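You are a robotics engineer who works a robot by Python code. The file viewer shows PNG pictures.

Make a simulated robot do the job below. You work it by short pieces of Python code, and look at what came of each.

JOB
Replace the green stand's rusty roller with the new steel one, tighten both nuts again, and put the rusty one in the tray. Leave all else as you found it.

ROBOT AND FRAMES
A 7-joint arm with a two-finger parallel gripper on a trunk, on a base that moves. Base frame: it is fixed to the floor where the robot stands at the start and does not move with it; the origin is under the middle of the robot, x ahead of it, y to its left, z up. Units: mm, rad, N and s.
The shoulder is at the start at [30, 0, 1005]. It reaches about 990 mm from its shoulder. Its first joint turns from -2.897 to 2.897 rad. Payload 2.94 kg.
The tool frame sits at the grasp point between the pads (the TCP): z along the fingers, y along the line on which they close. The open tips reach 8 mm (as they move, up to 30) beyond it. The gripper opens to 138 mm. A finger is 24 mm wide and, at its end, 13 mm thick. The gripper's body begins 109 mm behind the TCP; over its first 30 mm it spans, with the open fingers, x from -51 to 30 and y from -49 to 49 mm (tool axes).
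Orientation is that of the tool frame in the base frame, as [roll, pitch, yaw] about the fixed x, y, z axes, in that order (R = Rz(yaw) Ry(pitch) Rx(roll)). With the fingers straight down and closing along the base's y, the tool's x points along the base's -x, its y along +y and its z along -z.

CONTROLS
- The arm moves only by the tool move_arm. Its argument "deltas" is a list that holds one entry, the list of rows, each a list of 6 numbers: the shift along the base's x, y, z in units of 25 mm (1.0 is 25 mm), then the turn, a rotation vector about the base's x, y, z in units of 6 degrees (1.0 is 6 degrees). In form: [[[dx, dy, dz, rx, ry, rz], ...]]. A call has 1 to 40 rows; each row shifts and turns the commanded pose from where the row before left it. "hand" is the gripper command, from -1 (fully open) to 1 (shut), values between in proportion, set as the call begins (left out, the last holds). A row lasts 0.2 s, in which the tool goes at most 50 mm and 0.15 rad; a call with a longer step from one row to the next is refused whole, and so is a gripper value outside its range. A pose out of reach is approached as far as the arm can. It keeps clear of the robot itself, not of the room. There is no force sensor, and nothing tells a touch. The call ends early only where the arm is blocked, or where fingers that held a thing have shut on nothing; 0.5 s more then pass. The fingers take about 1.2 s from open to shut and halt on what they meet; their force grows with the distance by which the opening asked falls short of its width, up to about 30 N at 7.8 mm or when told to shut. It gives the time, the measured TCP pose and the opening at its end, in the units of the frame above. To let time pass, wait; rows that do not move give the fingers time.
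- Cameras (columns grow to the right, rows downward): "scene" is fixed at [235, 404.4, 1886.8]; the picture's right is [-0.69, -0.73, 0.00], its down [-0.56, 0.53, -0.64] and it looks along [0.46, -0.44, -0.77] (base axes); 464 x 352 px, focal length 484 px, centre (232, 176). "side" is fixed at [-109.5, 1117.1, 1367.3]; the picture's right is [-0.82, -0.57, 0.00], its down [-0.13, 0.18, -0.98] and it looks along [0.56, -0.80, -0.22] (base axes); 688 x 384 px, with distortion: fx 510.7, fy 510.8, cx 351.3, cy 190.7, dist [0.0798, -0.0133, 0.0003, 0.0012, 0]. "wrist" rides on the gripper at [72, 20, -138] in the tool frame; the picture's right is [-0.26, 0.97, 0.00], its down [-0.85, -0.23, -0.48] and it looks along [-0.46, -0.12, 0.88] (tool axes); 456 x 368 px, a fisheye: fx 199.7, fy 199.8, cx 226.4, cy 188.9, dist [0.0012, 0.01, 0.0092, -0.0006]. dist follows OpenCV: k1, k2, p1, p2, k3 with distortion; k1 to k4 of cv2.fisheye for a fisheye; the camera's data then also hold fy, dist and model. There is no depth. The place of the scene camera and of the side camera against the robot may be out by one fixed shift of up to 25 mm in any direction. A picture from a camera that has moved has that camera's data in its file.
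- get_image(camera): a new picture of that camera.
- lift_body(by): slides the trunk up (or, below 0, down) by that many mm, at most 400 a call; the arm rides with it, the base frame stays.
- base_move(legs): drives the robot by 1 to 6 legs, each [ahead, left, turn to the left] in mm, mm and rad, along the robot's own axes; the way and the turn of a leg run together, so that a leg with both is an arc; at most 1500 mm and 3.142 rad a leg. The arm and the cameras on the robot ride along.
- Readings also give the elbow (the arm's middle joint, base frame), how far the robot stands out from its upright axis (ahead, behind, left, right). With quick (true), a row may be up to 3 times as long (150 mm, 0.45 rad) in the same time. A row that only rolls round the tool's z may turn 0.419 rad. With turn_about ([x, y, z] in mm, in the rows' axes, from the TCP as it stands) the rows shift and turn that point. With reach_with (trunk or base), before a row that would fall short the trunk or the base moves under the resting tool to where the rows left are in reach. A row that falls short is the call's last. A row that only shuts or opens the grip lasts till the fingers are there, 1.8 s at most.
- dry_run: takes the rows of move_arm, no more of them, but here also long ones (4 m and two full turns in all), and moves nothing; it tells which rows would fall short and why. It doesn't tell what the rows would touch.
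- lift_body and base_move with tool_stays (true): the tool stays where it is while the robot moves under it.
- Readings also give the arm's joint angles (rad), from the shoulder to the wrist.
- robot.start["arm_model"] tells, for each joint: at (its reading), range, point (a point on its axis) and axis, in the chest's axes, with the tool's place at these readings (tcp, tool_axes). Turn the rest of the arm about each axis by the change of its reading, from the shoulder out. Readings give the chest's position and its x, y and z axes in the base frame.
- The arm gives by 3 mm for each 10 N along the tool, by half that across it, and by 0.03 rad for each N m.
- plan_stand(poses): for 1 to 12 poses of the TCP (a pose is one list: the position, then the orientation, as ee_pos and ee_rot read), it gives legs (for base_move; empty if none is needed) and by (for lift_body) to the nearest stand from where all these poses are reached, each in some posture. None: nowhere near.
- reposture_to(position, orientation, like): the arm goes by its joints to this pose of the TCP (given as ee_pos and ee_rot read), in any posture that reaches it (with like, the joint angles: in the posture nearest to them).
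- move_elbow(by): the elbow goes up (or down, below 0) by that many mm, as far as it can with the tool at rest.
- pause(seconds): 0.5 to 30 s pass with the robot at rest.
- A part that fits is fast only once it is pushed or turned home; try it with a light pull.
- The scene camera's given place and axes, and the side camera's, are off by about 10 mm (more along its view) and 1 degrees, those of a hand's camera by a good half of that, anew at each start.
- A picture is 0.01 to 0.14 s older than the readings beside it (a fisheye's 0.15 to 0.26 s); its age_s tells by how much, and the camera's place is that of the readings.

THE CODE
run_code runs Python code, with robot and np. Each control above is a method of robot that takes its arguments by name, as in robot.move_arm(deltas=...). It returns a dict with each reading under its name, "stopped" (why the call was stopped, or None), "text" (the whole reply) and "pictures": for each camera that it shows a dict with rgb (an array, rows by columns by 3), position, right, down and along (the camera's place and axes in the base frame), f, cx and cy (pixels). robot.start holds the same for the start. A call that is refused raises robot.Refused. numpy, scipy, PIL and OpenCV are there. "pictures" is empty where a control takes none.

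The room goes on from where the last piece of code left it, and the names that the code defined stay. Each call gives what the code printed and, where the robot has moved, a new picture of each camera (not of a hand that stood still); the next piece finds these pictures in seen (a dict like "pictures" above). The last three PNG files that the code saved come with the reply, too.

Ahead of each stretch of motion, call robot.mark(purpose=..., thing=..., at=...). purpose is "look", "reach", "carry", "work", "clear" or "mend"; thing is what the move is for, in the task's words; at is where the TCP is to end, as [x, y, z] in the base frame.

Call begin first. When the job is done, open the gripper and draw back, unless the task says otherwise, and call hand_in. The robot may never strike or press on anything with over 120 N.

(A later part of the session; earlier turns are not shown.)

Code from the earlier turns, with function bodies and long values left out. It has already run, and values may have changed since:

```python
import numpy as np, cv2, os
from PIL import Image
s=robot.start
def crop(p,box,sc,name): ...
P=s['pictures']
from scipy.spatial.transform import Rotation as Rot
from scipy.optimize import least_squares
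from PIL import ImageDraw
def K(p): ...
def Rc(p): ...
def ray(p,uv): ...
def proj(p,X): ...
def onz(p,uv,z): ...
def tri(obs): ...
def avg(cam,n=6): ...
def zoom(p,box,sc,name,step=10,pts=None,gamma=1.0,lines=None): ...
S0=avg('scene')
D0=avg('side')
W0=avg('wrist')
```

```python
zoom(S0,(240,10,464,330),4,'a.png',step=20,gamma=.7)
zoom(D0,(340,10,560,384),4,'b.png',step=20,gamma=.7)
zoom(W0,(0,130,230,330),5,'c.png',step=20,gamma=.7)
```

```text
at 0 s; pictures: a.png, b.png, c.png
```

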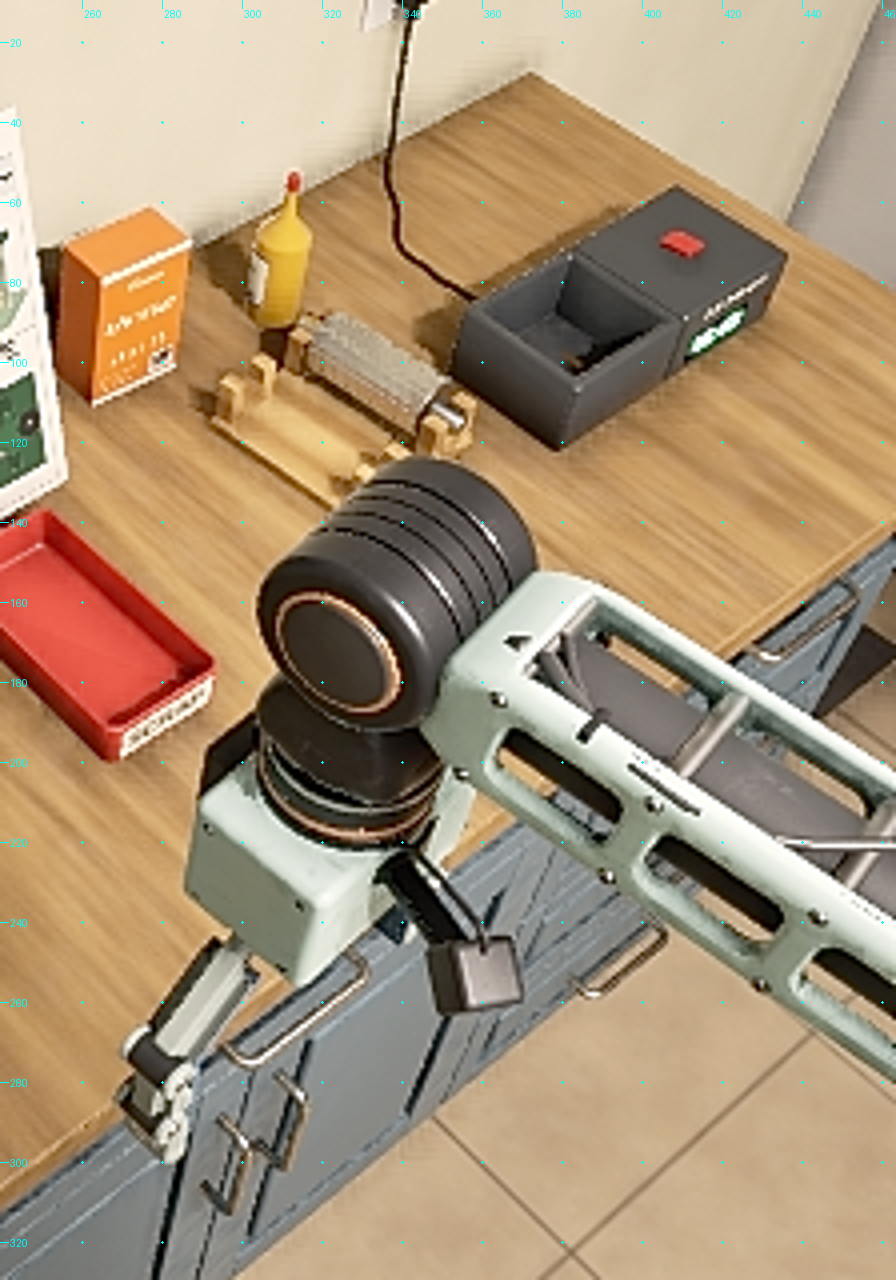

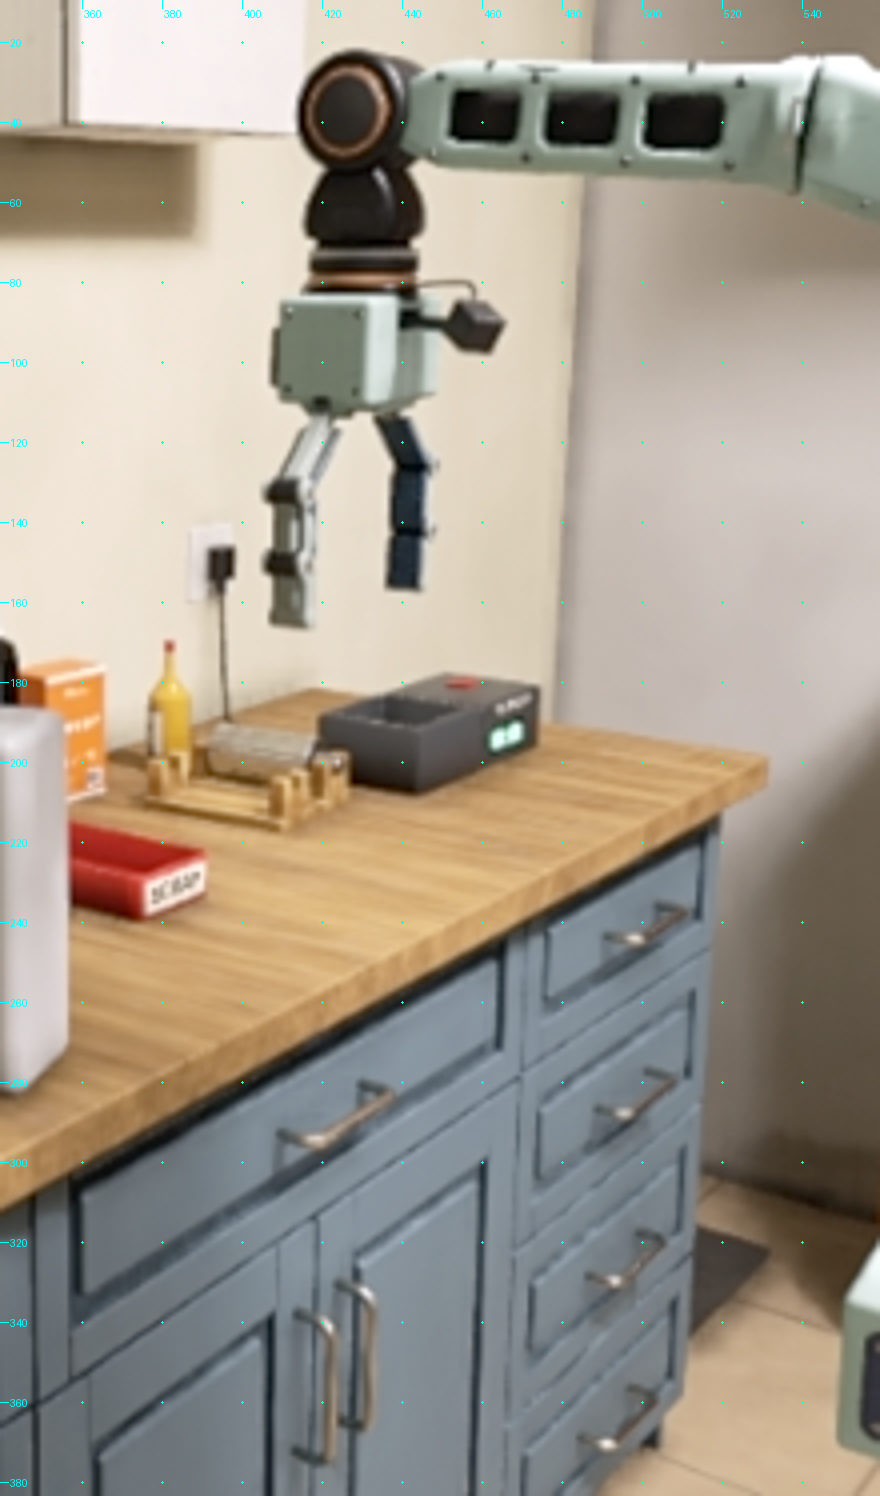

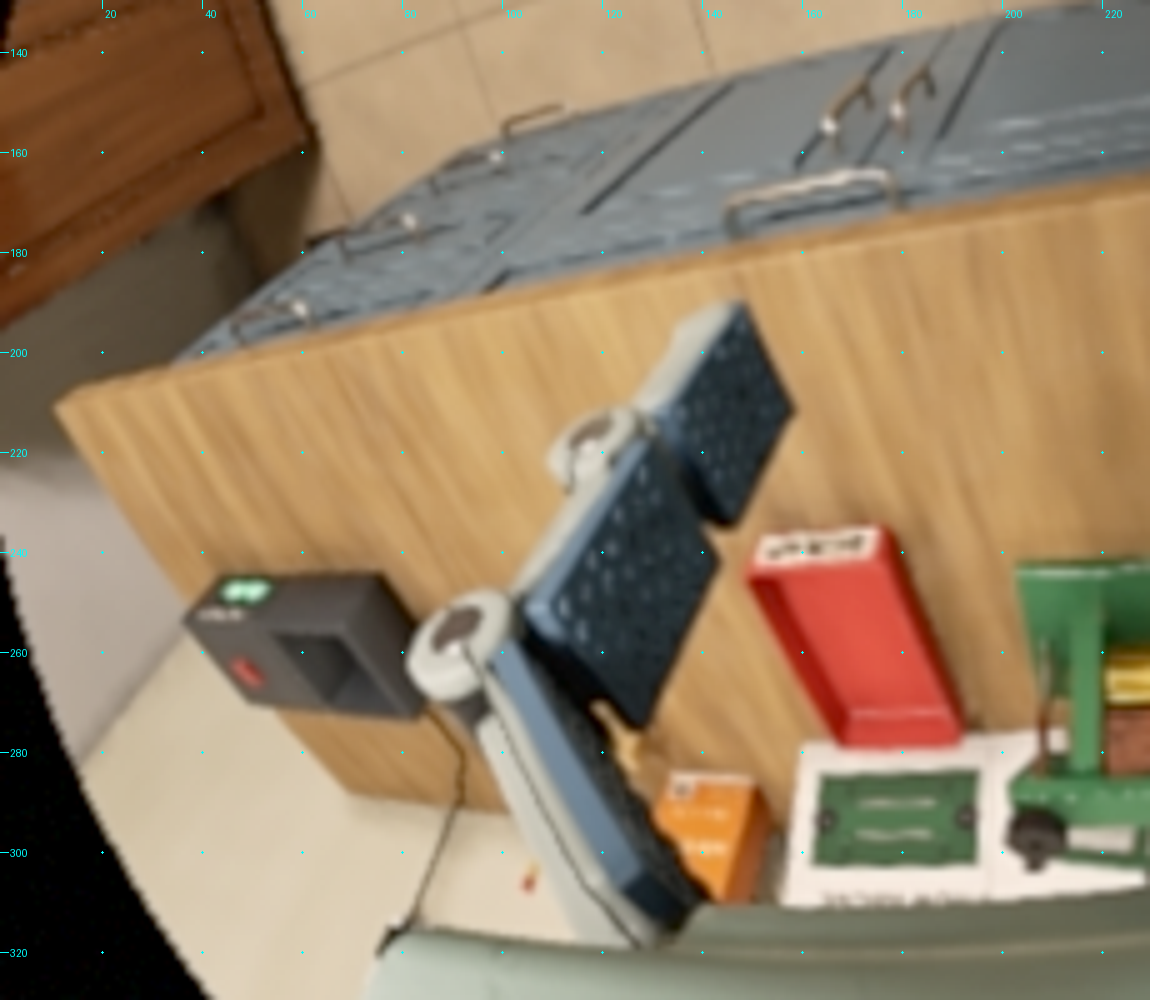

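```python
def Rt(rpy): return Rot.from_euler('xyz',rpy).as_matrix()
VIEWS={'S':('scene',S0),'D':('side',D0),'W0':('wrist',W0)}
OBS={
'nutL':{'S':(150.7,179.8),'D':(284,199),'W0':(274.3,294.4)},
'nutR':{'S':(218.9,148.2),'W0':(206.7,298.7)},
'baseFR':{'S':(236.4,201.8),'W0':(202.6,244)},
'baseFL':{'S':(164.3,238.6),'D':(297.5,257.5)},
'baseBL':{'S':(141.6,203.8)},
'rodL':{'S':(156.3,218.5),'D':(285.5,250.5)},
'bottle':{'S':(312.9,55),'D':(381.8,171),'W0':(105.4,306)},
'redbtn':{'S':(410,70),'D':(454.5,180),'W0':(49,264)},
'postTR':{'S':(243.2,36),'D':(333.5,137.3)},
'postBR':{'S':(256.3,129),'W0':(160,278)},
'boxBR':{'S':(283.3,101.7),'D':(365.8,207.5),'W0':(133.6,284)},
'boxBL':{'S':(262.6,111),'W0':(150.2,284.7)},
'boxTR':{'S':(287.3,69.3),'D':(365.6,175.7)},
'boxTL':{'S':(264.7,79),'D':(351.3,179.2)},
'trayFRt':{'S':(293.3,175),'D':(391,222),'W0':(149.3,245)},
'trayFLt':{'S':(266.8,192),'D':(374.7,228)},
'trayFLb':{'S':(266.7,199.7),'D':(374.8,239.2),'W0':(177,234.6)},
'trayBRt':{'S':(250.8,136.8),'W0':(167,279)},
'trayBLt':{'S':(226,150.5),'W0':(192,278.5)},
'cabTFR':{'S':(126.5,158),'D':(272.5,158.5)},
'cabTBR':{'S':(90.5,116),'D':(236,153)},
'cabBFR':{'S':(144.5,234.5),'D':(277.2,260)},
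'spot1':{'S':(83.3,168.3),'D':(226,163)},
'spot2':{'S':(37,173.2),'D':(205.3,164)},
'clothA':{'S':(145,269.2),'D':(284.5,272.3)},
'clothB':{'S':(63.5,303),'D':(214.6,292.8),'W0':(348.5,224)},
'clothC':{'S':(176.3,341.8),'D':(327.5,297.3)},
'tabFL':{'D':(198.5,375.5),'W0':(408,146)},
'tabFR':{'D':(531.5,199),'W0':(10.3,211)},
'tabBR':{'S':(372,27.3),'D':(417.5,181.6),'W0':(69,288)},
'devFLb':{'S':(379,122),'D':(444,207.5),'W0':(75.5,244)},
'devFRt':{'S':(436.2,73.3),'D':(474.3,180.6),'W0':(36.3,253.6)},
'hA':{'S':(182,252),'D':(328.5,193.5),'W0':(318,251)},
'hB':{'S':(206.5,222.5),'D':(341.6,185.5),'W0':(276.5,268.5)},
}
TABLE=['postBR','boxBR','boxBL','trayFLb','cabBFR','clothA','clothB','clothC','tabFL','tabFR','tabBR','devFLb']
SAMEZ=[TABLE,['nutL','nutR'],['baseFR','baseFL','baseBL','rodL'],['trayFRt','trayFLt','trayBRt','trayBLt'],['cabTFR','cabTBR','spot1','spot2'],['hA','hB'],['boxTR','boxTL']]
VERT=[('nutL','rodL'),('cabTFR','cabBFR'),('boxTR','boxBR'),('boxTL','boxBL')]
p0=np.array(s['ee_pos']);R0=Rt(s['ee_rot'])
T0=lambda v:p0+R0@np.array(v,float)
ax=np.array([-0.0847,0.9964,0])
KNOWN=[('D',T0([0,-69,8]),(440.3,156.5),1),('D',T0([0,82,8]),(411,165.5),1.5),
 ('W0',T0([11.5,-69,8]),(148,190),2),('W0',T0([-11.5,-69,8]),(158.5,211.5),2),('W0',T0([11.5,69,8]),(313.5,151),2),('W0',T0([-11.5,69,8]),(314.5,175),2)]
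for v,X,uv,sg in KNOWN: print(v,proj(VIEWS[v][1],X).round(1),uv)
CAL={'scene':np.zeros(6),'side':np.zeros(6),'wrist':np.zeros(6)}
def cal(p,cam,c=None):
    c=CAL[cam] if c is None else c
    q=dict(p); R=Rc(p); u,_,vt=np.linalg.svd(R); R=u@vt
    q['position']=np.array(p['position'])+R.T@c[:3]
    R2=Rot.from_rotvec(c[3:]).as_matrix()@R
    q['right'],q['down'],q['along']=R2; return q
PTS={}
def BA(verbose=True):
    names=list(OBS)
    for n in names:
        if n not in PTS:
            o=[(cal(VIEWS[v][1],VIEWS[v][0]),uv) for v,uv in OBS[n].items()]
            PTS[n]=tri(o)[0] if len(o)>1 else onz(*o[0],860)
    x0=np.r_[CAL['scene'],CAL['side'],CAL['wrist'],45,np.concatenate([PTS[n] for n in names])]
    idx={n:i for i,n in enumerate(names)}
    per={v:([idx[n] for n in names if v in OBS[n]],np.array([OBS[n][v] for n in names if v in OBS[n]])) for v in VIEWS}
    def f(x,rep=False):
        C={'scene':x[:6],'side':x[6:12],'wrist':x[12:18]}; X=x[19:].reshape(-1,3); r=[]
        V={v:cal(p,c,C[c]) for v,(c,p) in VIEWS.items()}
        for v,(ii,uv) in per.items():
            if not ii: continue
            e=np.atleast_2d(proj(V[v],X[ii]))-uv; r.append(e.ravel()/.5)
            if rep: print(v,'rms',np.sqrt((e**2).mean()).round(2),[(names[i],a.round(1).tolist()) for i,a in zip(ii,e) if np.abs(a).max()>1.0])
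        for v,Xk,uv,sg in KNOWN: r.append((proj(V[v],Xk)-uv)/sg)
        ring=T0([0,0,-272])+ax*x[18]
        r.append((proj(V['S'],ring)-(323.7,172.3))/1.5); r.append((proj(V['D'],ring)-(426.8,37.8))/1)
        for c,sp,sr in(('scene',15,.015),('side',15,.015),('wrist',4,.008)): r+= [C[c][:3]/sp,C[c][3:]/sr]
        for g in SAMEZ:
            z=X[[idx[n] for n in g],2]; r.append((z-z.mean())/(1.5 if g is TABLE else .5))
        for a,b in VERT: r.append((X[idx[a],:2]-X[idx[b],:2])/1)
        return np.concatenate(r)
    o=least_squares(f,x0,loss='soft_l1',f_scale=1.5,x_scale='jac'); x=o.x
    CAL.update(scene=x[:6],side=x[6:12],wrist=x[12:18])
    sd=np.sqrt(np.diag(np.linalg.pinv(o.jac.T@o.jac)))
    f(x,True)
    for c in CAL: print(c,CAL[c][:3].round(1),np.degrees(CAL[c][3:]).round(2))
    for n in names:
        PTS[n]=x[19:].reshape(-1,3)[idx[n]]
        if verbose is True or (verbose and n in verbose): print(n,PTS[n].round(1),sd[19:].reshape(-1,3)[idx[n]].round(1))
BA()
```

```text
D [437.9 167. ] (440.3, 156.5)
D [408.7 176.6] (411, 165.5)
W0 [148.8 192.3] (148, 190)
W0 [159.2 213. ] (158.5, 211.5)
W0 [306.  153.4] (313.5, 151)
W0 [308.4 178.3] (314.5, 175)
S rms 0.26 [('spot1', [-1.1, -0.1])]
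D rms 1.96 [('spot1', [14.2, -1.0])]
W0 rms 0.31 []
scene [-3.9  2.3  4.1] [ 0.59 -0.68  0.45]
side [-18.3  14.4   3.1] [ 0.39 -0.58 -0.61]
wrist [-4.7  0.8  5.6] [ 0.33 -0.68  0.39]
nutL [876.5  47.3 992.5] [4.3 3.1 3.1]
nutR [ 841.3 -139.2  992.5] [4.4 3.5 3.1]
baseFR [ 773.4 -140.   834. ] [4.  3.4 4.2]
baseFL [813.8  72.2 834. ] [4.2 3.2 4.2]
baseBL [941.2  49.4 834. ] [5.2 3.8 4.2]
rodL [876.9  48.3 834. ] [4.4 3.3 4.1]
bottle [ 959.6 -647.2  951.5] [7.5 8.6 4.4]
redbtn [ 738.7 -881.3  896.5] [ 7.3 10.8  4.8]
postTR [1012.6 -386.9 1115.5] [6.7 6.5 3.5]
postBR [ 937.1 -382.6  821.9] [6.1 5.7 4.4]
boxBR [ 966.7 -536.6  821.6] [6.7 7.  4.3]
boxBL [ 980.5 -454.6  821.7] [6.5 6.3 4.3]
boxTR [ 966.9 -536.6  950.5] [6.7 7.  3.6]
boxTL [ 980.9 -454.3  950.4] [6.5 6.4 3.6]
trayFRt [ 718.6 -301.   860.9] [4.1 4.5 4. ]
trayFLt [ 727.  -208.1  861. ] [4. 4. 4.]
trayFLb [ 727.3 -211.6  822.5] [3.9 3.7 4.2]
trayBRt [ 899.2 -320.1  860.9] [5.7 5.1 4.1]
trayBLt [ 909.6 -227.7  861. ] [5.5 4.6 4.1]
cabTFR [ 866.5   98.2 1118.7] [4.1 3.2 2.6]
cabTBR [1024.5   83.2 1118.6] [5.5 4.1 2.6]
cabBFR [866.2  98.2 822.5] [4.2 3.2 4.2]
spot1 [ 905.8  180.8 1118.2] [4.8 3.8 2.6]
spot2 [ 956.2  254.9 1118.6] [5.  3.9 2.6]
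clothA [785.3 157.7 823. ] [4.  3.  4.2]
clothB [843.5 348.4 823.8] [4.6 3.7 4.3]
clothC [595.9 216.2 822. ] [2.9 2.4 4.1]
tabFL [606.2 592.7 817.2] [4.5 4.6 4.4]
tabFR [  461.8 -1036.8   821.5] [ 7.1 13.4  4.3]
tabBR [ 1018.9 -1091.3   821.6] [ 9.9 13.   4.4]
devFLb [ 698.3 -686.5  823. ] [5.8 7.9 4.4]
devFRt [ 674.9 -937.5  890.4] [ 7.3 11.3  5. ]
hA [ 645.4  137.9 1057.9] [2.6 2.  2.4]
hB [ 663.7   57.8 1058.4] [2.6 1.9 2.4]
at 0 s; pictures: none, as the robot has not moved
```

```python
del OBS['spot1']; SAMEZ[4].remove('spot1')
Sc=cal(S0,'scene');Dc=cal(D0,'side');Wc=cal(W0,'wrist')
print('roller near end',tri([(Sc,(354.5,115.3)),(Dc,(424.3,200.3))]))
print('cradle corner',tri([(Sc,(292.5,114.3)),(Dc,(375.6,209))]))
print('post',tri([(Sc,(297,104.7)),(Dc,(379,199.4))]), tri([(Sc,(305.5,99.6)),(Dc,(384.4,197.7))]),tri([(Sc,(330.8,127.3)),(Dc,(409.5,204.2))]))
for z in (860,865): print(onz(Sc,(315.8,90.3),z),onz(Sc,(354.5,115.3),z))
print('wheels',onz(Wc,(172,70),50),onz(Wc,(240,51),50))
def onplane(p,uv,P0,n):
    o,d=ray(p,uv); return o+d*np.dot(np.array(P0)-o,n)/np.dot(d,n)
n=np.array([np.cos(np.radians(5.05)),-np.sin(np.radians(5.05)),0])
for uv in [(53,22),(262,38),(328,42)]: print('wall',uv,onplane(Dc,uv,PTS['tabBR'],n))
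zoom(D0,(30,0,430,100),3,'a.png',step=20,gamma=.7)
zoom(W0,(100,0,300,100),5,'b.png',step=20,gamma=.7)
zoom(D0,(395,60,475,175),9,'c.png',step=10,gamma=.7)
```

```text
roller near end (array([ 747.8, -612.1,  864.1]), [0.3, 0.3])
cradle corner (array([ 900.4, -504.4,  831.5]), [1.2, 1.2])
post (array([ 894.1, -515. ,  868.7]), [0.9, 0.9]) (array([ 892.3, -552.9,  867.7]), [0.9, 0.9]) (array([ 761.7, -515.5,  868. ]), [0.4, 0.4])
[ 904.70426788 -617.62611935  860.        ] [ 749.62733336 -616.25880148  860.        ]
[ 901.44446771 -612.61606633  865.        ] [ 747.12608561 -611.25543663  865.        ]
wheels [ 156.21164499 -232.17649602   50.        ] [157.81535991 182.99345688  50.        ]
wall (53, 22) [1157.454502    476.98244306 1457.72479429]
wall (262, 38) [1103.52313897 -133.32125488 1454.47938765]
wall (328, 42) [1075.6140088  -449.14945562 1454.19367147]
at 0 s; pictures: a.png, b.png, c.png
```

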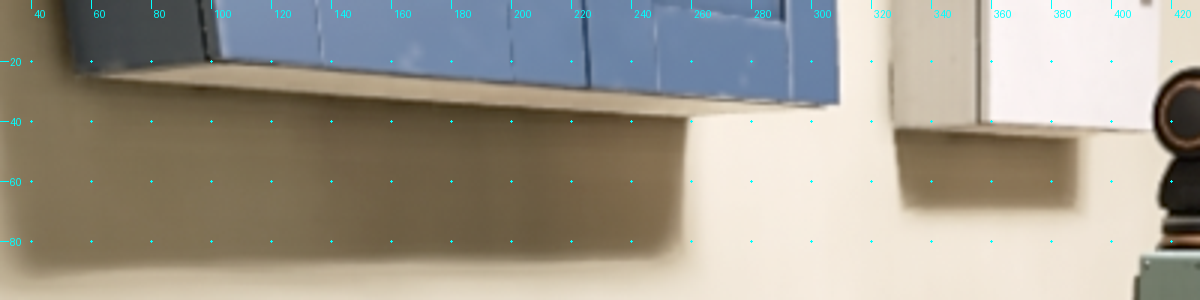

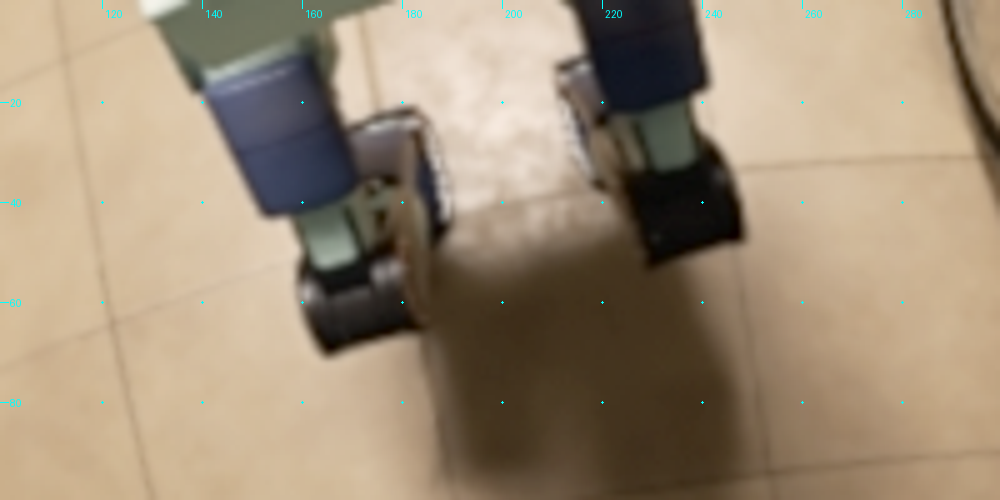

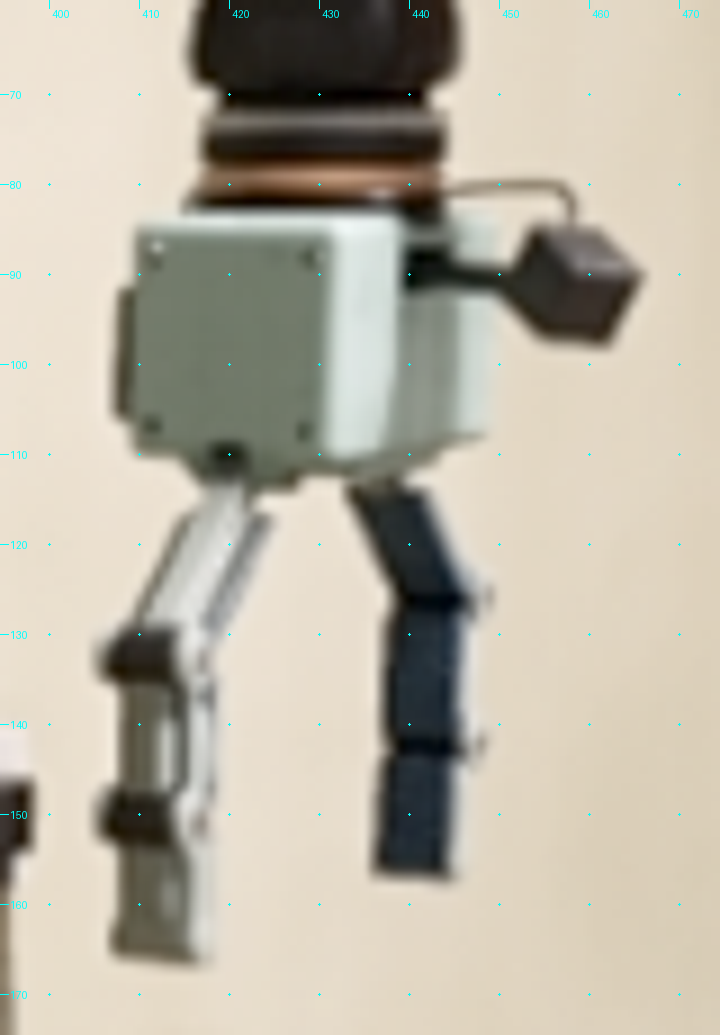

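```python
print('cupboard',onz(Dc,(309,34),1455),onz(Dc,(100,19),1455),onz(Dc,(357,40),1455))
print('handle',tri([(Sc,(299.5,275)),(Dc,(418.5,295.5))]))
robot.mark(purpose='reach',thing='right nut of the green stand',at=[678,-183,1150])
r=robot.base_move(legs=[[245,-210,0]]); print(r['text'])
r=robot.lift_body(by=200,tool_stays=True); print(r['text'])
```

```text
cupboard [ 873.86707333  -86.16679445 1455.        ] [ 964.04410247  484.09088071 1455.        ] [ 934.07738195 -428.16016654 1455.        ]
handle (array([ 549.4, -170.6,  690. ]), [2.7, 2.7])
time: 2.5
ee_pos: [675.2, -182.3, 1148.4]
ee_rot: [3.141, 0.001, 3.139]
opening: 138.1
joint angles: [0.192, 0.063, 0.279, 1.442, -0.017, 1.641, 0.084]
elbow: [330.7, -212.0, 1363.1]
trunk travel left (down, up): [-225.0, 228.0]
robot x, y, heading: [247.1, -207.4, 0.002]
stands out: [482.0, 283.0, 283.0, 283.0]
chest position: [243.2, -210.5, 1005.6]
chest axes: [[1.0, -0.0015, 0.0003], [0.0015, 1.0, -0.0003], [-0.0003, 0.0003, 1.0]]
time: 6.0
ee_pos: [675.3, -182.5, 1148.0]
ee_rot: [3.141, 0.001, 3.139]
opening: 138.1
joint angles: [0.195, 0.131, 0.286, 1.946, -0.042, 1.072, 0.108]
elbow: [354.2, -217.0, 1558.2]
trunk travel left (down, up): [-425.0, 28.0]
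robot x, y, heading: [247.4, -207.7, 0.002]
stands out: [483.0, 283.0, 283.0, 283.0]
chest position: [244.4, -210.6, 1205.0]
chest axes: [[1.0, -0.0015, 0.0], [0.0015, 1.0, 0.0], [0.0, 0.0, 1.0]]
at 6 s; pictures: scene, wrist, side
```

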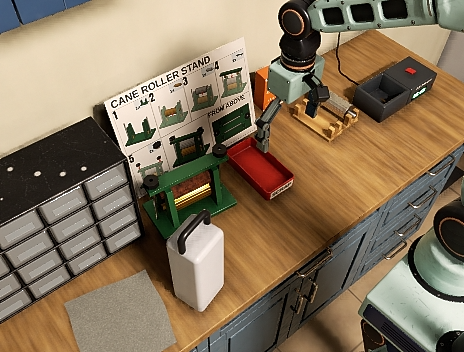

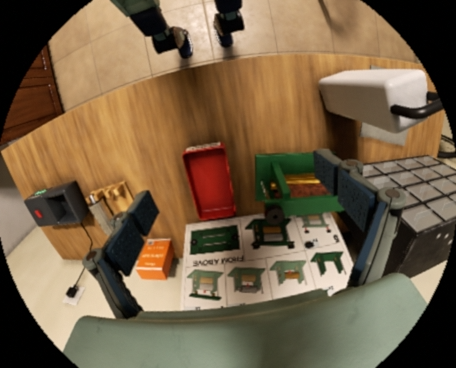

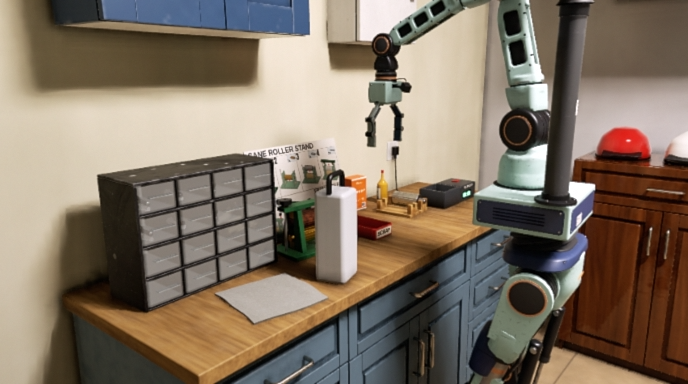

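```python
LAST=r
W1=avg('wrist');S1=avg('scene');D1=avg('side')
print({k:v for k,v in W1.items() if k!='rgb'})
print(robot.get_image(camera='wrist')['text'])
zoom(W1,(170,130,345,260),7,'a.png',gamma=.6)
zoom(W1,(0,135,200,315),6,'b.png',gamma=.6)
zoom(W1,(300,50,456,280),6,'c.png',gamma=.6)
```

```text
{'position': array([ 603.8, -163.1, 1285.7]), 'right': array([2.638e-01, 9.646e-01, 4.000e-04]), 'down': array([ 0.8486, -0.2322,  0.4753]), 'along': array([ 0.4586, -0.1251, -0.8798]), 'f': 199.7, 'cx': 226.4, 'cy': 188.9, 'fy': 199.8, 'dist': array([ 0.0012,  0.01  ,  0.0092, -0.0006]), 'model': 'fisheye', 'age_s': 0.2}
taken
at 6 s; pictures: a.png, b.png, c.png
```

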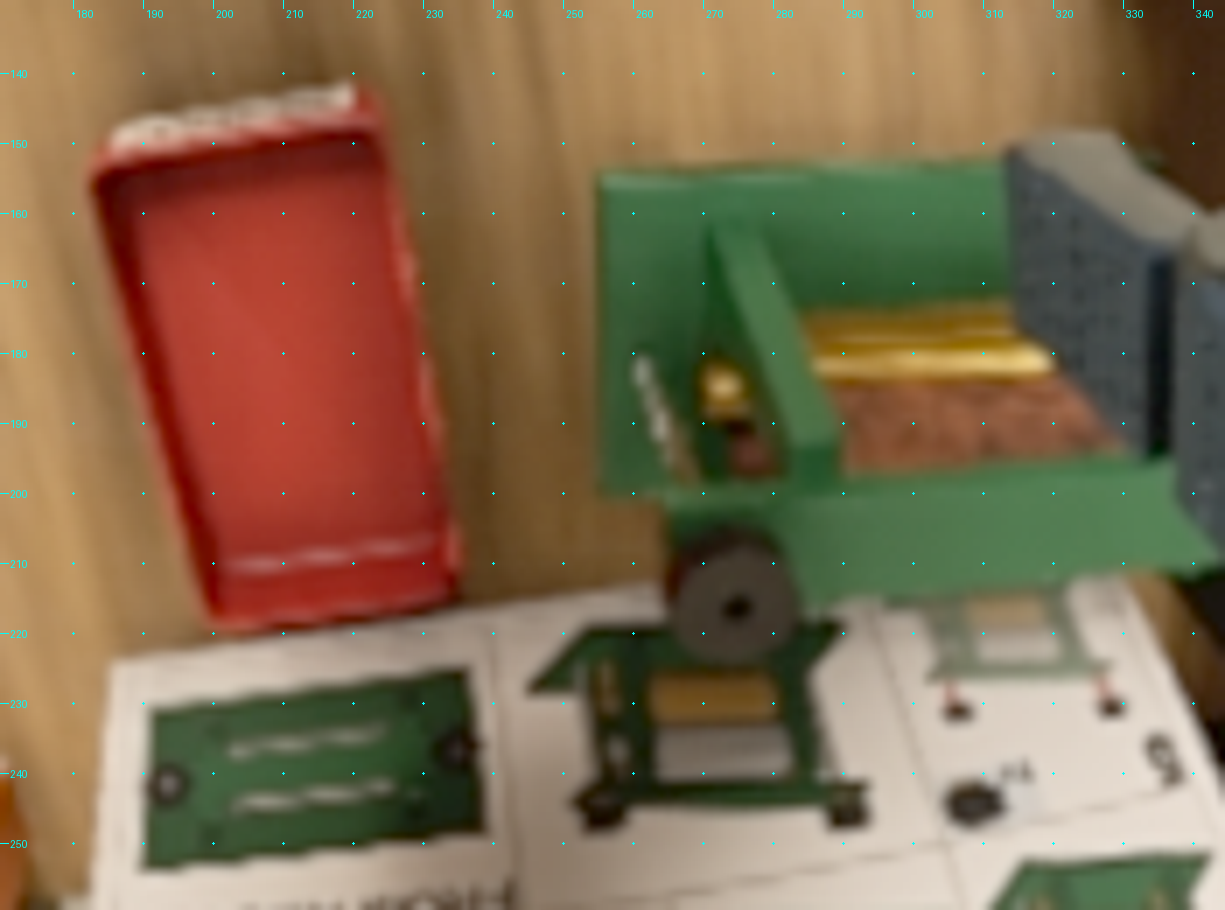

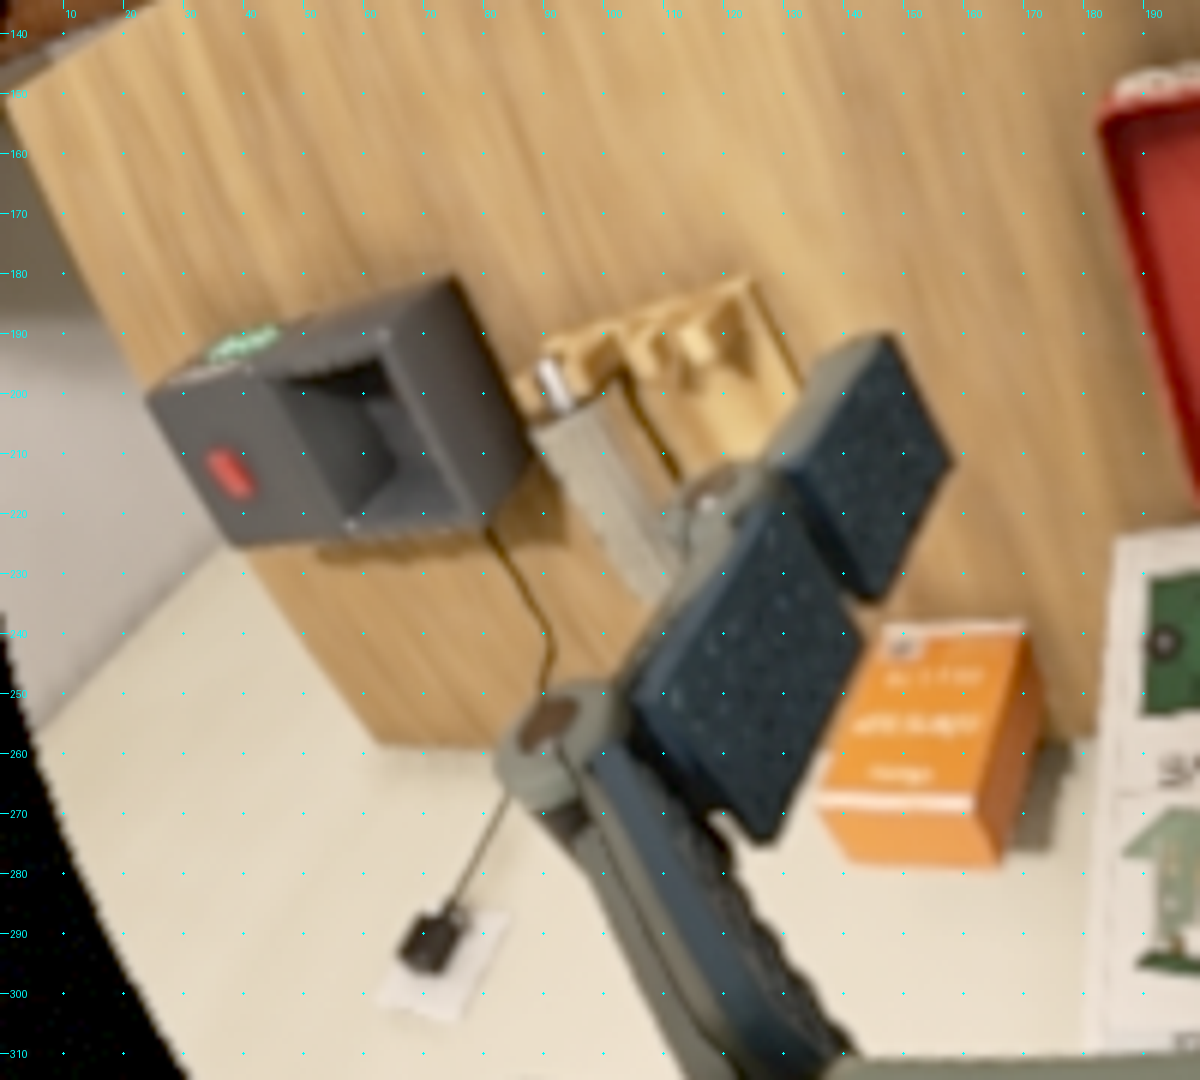

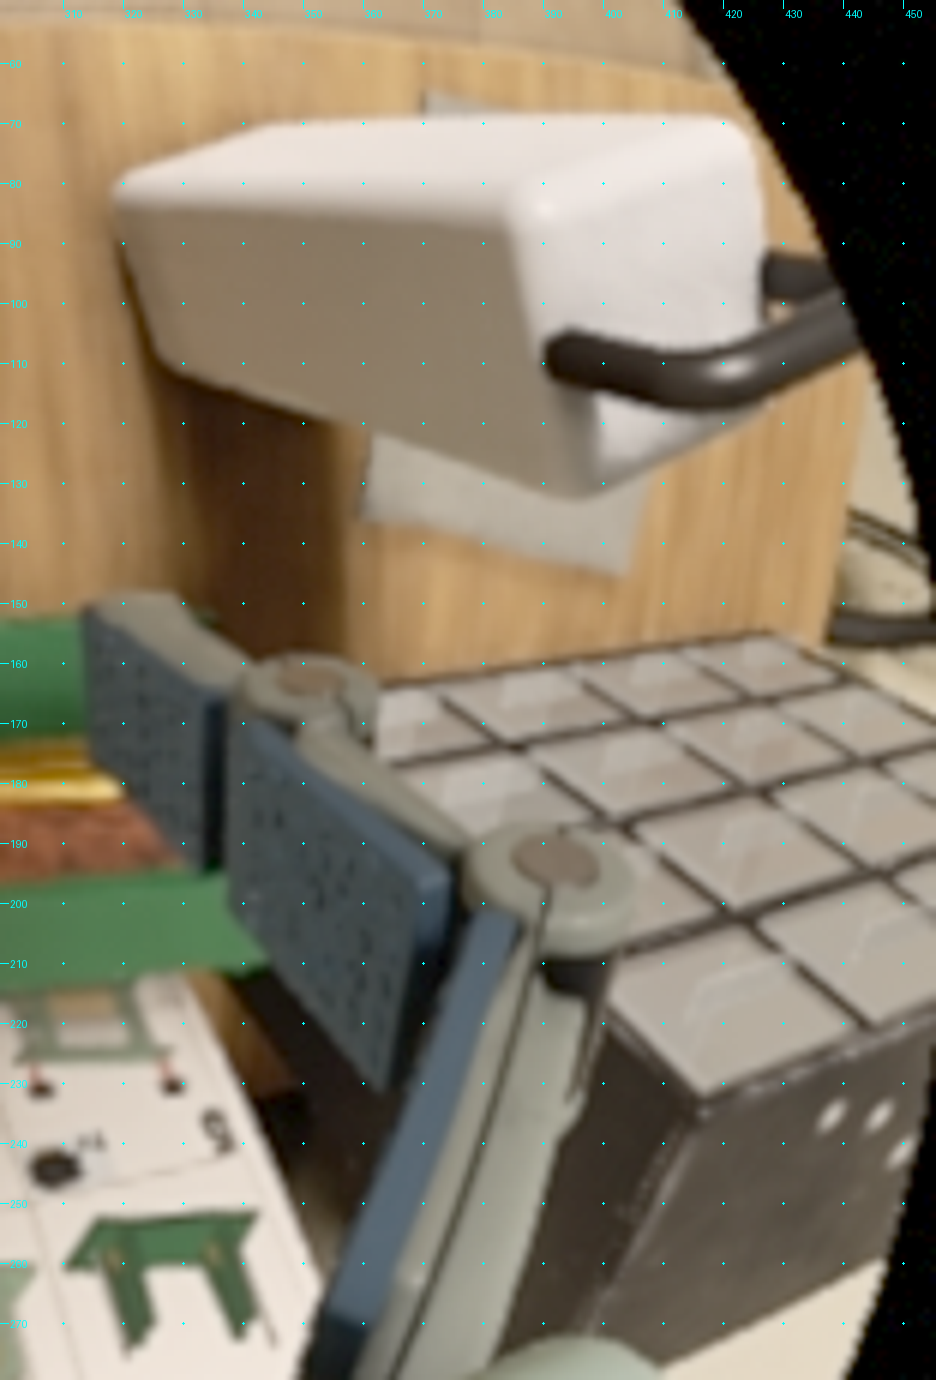

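```python
def addobs(v,p,d):
    VIEWS[v]=('wrist',p)
    for n,uv in d.items(): OBS.setdefault(n,{})[v]=uv
OBS.update({'pNut':{'S':(156.4,144.5)},'pn1':{'S':(137.5,164.5),'D':(279.8,213.8),'W0':(263,294.8)},'pn2':{'S':(158.4,157.2),'W0':(245.4,294.2)},'pa1':{'S':(246.8,115.3),'W0':(165,293)},'pa2':{'S':(216,132.4),'W0':(192.7,292.9)},
 'spot1':{'S':(83.3,168.3),'D':(241.3,161.6)},'spot3':{'S':(62.3,173.5),'D':(226,163)},'newN':{'S':(354.5,115.3),'D':(424.3,200.3)},'barFR':{'S':(228.5,156.8),'W0':(201.2,289)},'barFL':{'S':(149.5,193.3),'D':(284.5,208.8)}})
addobs('W1',W1,{'nutR':(274.8,216.2),'baseFR':(255.3,155),'baseBR':(255.7,200),'rodR':(261,181.5),'trayFRt':(182,153.5),'trayFLt':(224,146.8),'trayFLb':(222.5,141.3),'trayBRt':(199.3,220.3),'trayBLt':(235.5,214.7),'postBR':(185.3,223.8),
 'pNut':(308.6,244.3),'pn1':(328.3,230.4),'pn2':(306.3,231),'pa1':(193.5,241.5),'pa2':(234.8,236.5),'redbtn':(38,213.3),'devFLb':(75,180),'devFRt':(23.8,201.5),'tabBR':(62.6,258.5),'tabFR':(0.3,150.5),
 'boxBR':(146.6,238.3),'boxBL':(170.3,237.7),'boxTR':(135.6,268.5),'boxTL':(161.3,269.5),'clothA':(359.5,136),'clothB':(404,145.3),'clothC':(370.5,64.5),'cabTFR':(417,234.5),'spot1':(438.3,235.4),'spot3':(446,235.6),'spot2':(449.8,241.5),'newN':(90.2,195),'barFR':(265,201.5)})
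SAMEZ[2]+=['baseBR','rodR'];SAMEZ[4]+=['spot1','spot3'];SAMEZ.append(['barFR','barFL']);VERT.append(('nutR','rodR'))
BA()
```

```text
S rms 0.28 [('pn1', [1.1, -0.0])]
D rms 1.8 [('trayFLt', [-1.0, 0.4]), ('pn1', [-14.0, 0.1])]
W0 rms 0.35 []
W1 rms 0.32 [('trayBRt', [0.1, -1.1]), ('rodR', [0.2, -1.2])]
scene [-2.2  1.6 13.8] [ 0.89 -0.57  1.02]
side [-5.3 10.  12.1] [ 0.6  -0.13 -0.3 ]
wrist [-4.9  2.4  5.5] [-0.17 -0.82  0.84]
nutL [869.3  51.3 991.8] [1.9 1.6 2.2]
nutR [ 836.9 -133.8  991.5] [1.7 1.4 2.2]
baseFR [ 768.8 -135.7  835.3] [1.7 1.5 2.5]
baseFL [806.4  75.4 835.4] [2.1 2.1 2.5]
baseBL [931.6  54.2 835.4] [2.4 2.1 2.5]
rodL [869.4  52.2 835.4] [1.9 1.8 2.5]
bottle [ 956.7 -633.9  950.9] [3.6 4.6 3.6]
redbtn [ 740.3 -867.3  897.2] [2.7 5.5 3.6]
postTR [1007.  -375.1 1113.6] [3.5 3.7 3.1]
postBR [ 930.2 -372.4  823.7] [2.3 2.1 2.7]
boxBR [ 961.2 -523.2  823.4] [2.2 2.4 2.6]
boxBL [ 974.  -442.   823.4] [2.3 2.1 2.7]
boxTR [ 962.  -522.7  951.2] [2.2 2.5 2.5]
boxTL [ 974.8 -441.5  951.2] [2.2 2.1 2.5]
trayFRt [ 715.2 -294.9  862.7] [1.6 1.7 2.4]
trayFLt [ 723.6 -201.6  862.9] [1.6 1.5 2.4]
trayFLb [ 721.7 -204.8  825.3] [1.7 1.6 2.4]
trayBRt [ 896.  -312.6  862.7] [2.6 1.9 2.4]
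trayBLt [ 903.5 -218.6  862.8] [2.1 1.8 2.4]
cabTFR [ 858.1  102.3 1118.4] [1.5 1.6 1.9]
cabTBR [1013.3   89.8 1118.5] [2.2 2.  2. ]
cabBFR [857.7 102.  824.3] [1.6 1.7 2.5]
spot2 [ 944.4  258.5 1118.6] [1.8 1.9 2. ]
clothA [777.4 159.8 825.1] [1.7 1.9 2.4]
clothB [833.3 348.8 825.5] [1.9 2.2 2.4]
clothC [589.9 215.4 824.2] [1.7 1.9 2.2]
tabFL [596.7 589.  820.4] [2.2 2.5 2.7]
tabFR [  468.2 -1028.1   823.4] [2.4 5.7 2.6]
tabBR [ 1016.8 -1069.1   823.3] [3.4 5.3 2.7]
devFLb [ 698.4 -675.4  825. ] [2.  3.2 2.7]
devFRt [ 680.8 -929.6  888.6] [2.8 6.4 4. ]
hA [ 640.7  138.8 1058.6] [1.6 1.4 1.9]
hB [ 659.3   59.8 1059. ] [1.6 1.3 1.9]
pNut [986.4 -50.5 944.7] [2.6 1.7 3.1]
pn1 [980.1  14.6 921.5] [2.6 1.8 2.7]
pn2 [975.7 -44.4 907.7] [2.5 1.6 3.1]
pa1 [ 949.5 -345.6  885.1] [3.9 2.9 4.7]
pa2 [ 956.9 -232.1  886.9] [3.2 2.  3.9]
spot1 [ 893.6  183.4 1118.6] [1.6 1.8 1.9]
spot3 [ 910.1  221.3 1118.6] [1.6 1.8 1.9]
newN [ 747.3 -601.7  865.4] [2.2 3.8 3.6]
barFR [ 813.9 -144.8  970.1] [1.7 1.4 2.4]
barFL [854.1  67.7 970. ] [2.1 2.  2.4]
baseBR [ 891.5 -158.2  835.4] [2.2 1.8 2.5]
rodR [ 837.9 -134.4  835.5] [2.  1.5 2.5]
at 6 s; pictures: none, as the robot has not moved
```

```python
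OBS['pn2']['D']=OBS['pn1'].pop('D')
RD=np.diag([-1.,1,-1])
def Rpsi(deg): return Rot.from_euler('z',deg,degrees=True).as_matrix()@RD
CMD={'p':np.array([675.7,-182.8,1148.2]),'R':Rpsi(-0.09)}
LOG=[]
def hand(w): return float(np.clip(1-w/69.,-1,1))
def psi_of(R): M=R@RD.T; return np.degrees(np.arctan2(M[1,0],M[0,0]))
def report(r):
    global LAST; LAST=r
    R=Rt(r['ee_rot']); e=np.array(r['ee_pos'])-CMD['p']; er=Rot.from_matrix(R@CMD['R'].T).as_rotvec()
    LOG.append((dict(CMD),{k:v for k,v in r.items() if k!='pictures'}))
    print('t',r['time'],'pos',r['ee_pos'],'err',e.round(1),'psi %.1f'%psi_of(R),'rerr',er.round(3),'open',r['opening'],'q',r['joint angles'],'stopped',r['stopped'])
def send(rows,w=None,**kw):
    rows=np.array(rows,float)
    d=np.c_[rows[:,:3]/25,np.degrees(rows[:,3:])/6]
    if w is not None: kw['hand']=hand(w)
    r=robot.move_arm(deltas=[d.tolist()],**kw)
    for a in rows:
        CMD['p']=CMD['p']+a[:3]; CMD['R']=Rot.from_rotvec(a[3:]).as_matrix()@CMD['R']
    report(r)
    if r['stopped']: print(r['text'])
    return r
def profile(n,ramp=2):
    v=np.minimum(1,np.minimum(np.arange(1,n+1),np.arange(n,0,-1))/(ramp+1.)); return v/v.sum()
def rows_to(pts,rot=(0,0,0),v=35,wmax=.14,rr=25,span=(0,1)):
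    # rounded path through pts; rot = rotation vector (deg) spread over the part 'span' of the path
    Pp=[CMD['p']]+[np.array(a,float) for a in np.atleast_2d(pts)]; Q=[Pp[0]]
    for a,b,c in zip(Pp,Pp[1:],Pp[2:]):
        k=min(rr,np.linalg.norm(b-a)/2,np.linalg.norm(c-b)/2); A=b+(a-b)/np.linalg.norm(a-b)*k; C=b+(c-b)/np.linalg.norm(c-b)*k
        Q+=[(1-t)**2*A+2*t*(1-t)*b+t*t*C for t in np.linspace(0,1,9)]
    Q=np.array(Q+[Pp[-1]]); sl=np.r_[0,np.cumsum(np.linalg.norm(np.diff(Q,axis=0),axis=1)+1e-9)]
    rot=np.radians(np.array(rot,float))
    for n in range(1,41):
        u=np.r_[0,np.cumsum(profile(n))]; ur=np.clip((u-span[0])/(span[1]-span[0]),0,1)
        if np.diff(u).max()*sl[-1]<=v and np.diff(ur).max()*np.linalg.norm(rot)<=wmax: break
    X=np.c_[[np.interp(u*sl[-1],sl,Q[:,i]) for i in range(3)]].T
    return np.c_[np.diff(X,axis=0),np.outer(np.diff(ur),rot)]
def go(pts,dpsi=0,w=None,rot=None,**kw):
    return send(rows_to(pts,(0,0,dpsi) if rot is None else rot,**kw),w)
def dry(rows):
    rows=np.array(rows,float); d=np.c_[rows[:,:3]/25,np.degrees(rows[:,3:])/6]; print(robot.dry_run(deltas=[d.tolist()])['text'])
def grip(w): return send([[0]*6],w)
def wpic(n=4):
    import time; time.sleep(.3); return avg('wrist',n)
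dry(rows_to([[869,51,1100],[869,51,1010]],(0,0,-130)))
dry(rows_to([[824,-602,1000],[824,-602,885]]))
robot.mark(purpose='reach',thing='right nut of the green stand',at=[837,-134,1060])
r=go([770,-154,1095],dpsi=-80,w=60)
W2=wpic()
```

```text
every row is in reach
every row is in reach
t 8.9 pos [769.2, -154.9, 1095.8] err [-0.8 -0.9  0.8] psi -80.2 rerr [ 0.003  0.002 -0.003] open 60.6 q [-0.052, 0.431, 0.075, 1.679, -0.033, 1.035, 1.536] stopped None
at 9 s; pictures: scene, wrist, side
```

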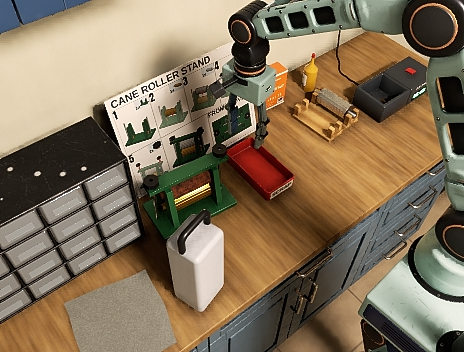

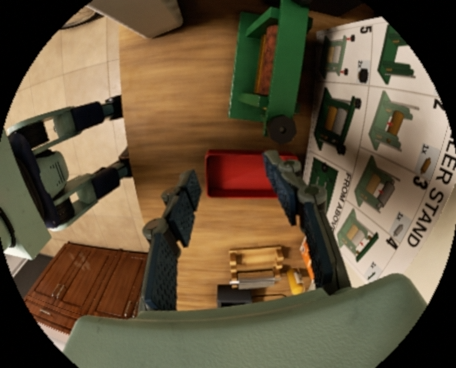

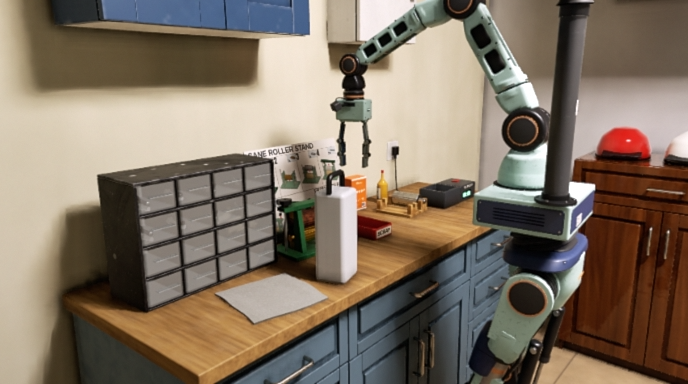

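```python
print(W2['position'],Rt(LAST['ee_rot']).T@(W2['position']-LAST['ee_pos']))
allp=lambda:np.array(list(PTS.values()))
zoom(cal(W2,'wrist'),(195,0,375,205),5,'a.png',gamma=.55,pts=allp())
zoom(cal(W2,'wrist'),(160,140,340,310),6,'b.png',gamma=.6,pts=allp())
# rectified poster
def rect(p,O,U,V,w,h,sc,name=None,gamma=.7):
    u,v=np.meshgrid((np.arange(int(w*sc))+.5)/sc,(np.arange(int(h*sc))+.5)/sc)
    X=np.array(O)+u.reshape(-1,1)*np.array(U)+v.reshape(-1,1)*np.array(V)
    m=proj(p,X).reshape(u.shape+(2,)).astype(np.float32)
    im=cv2.remap(p['rgb'],m[...,0],m[...,1],cv2.INTER_CUBIC); im=(255*(im/255.)**gamma).astype(np.uint8)
    if name: Image.fromarray(im).save(name)
    return im
U=-np.array([np.sin(.088),np.cos(.088),0]);V=PTS['postBR']-PTS['postTR'];V/=np.linalg.norm(V)
_=rect(cal(W2,'wrist'),PTS['postTR']-U*440,U,V,450,310,2.6,'c.png')
```

```text
[ 777.7  -81.1 1233.5] [  71.70663365   20.6586558  -137.51857559]
at 9 s; pictures: a.png, b.png, c.png
```

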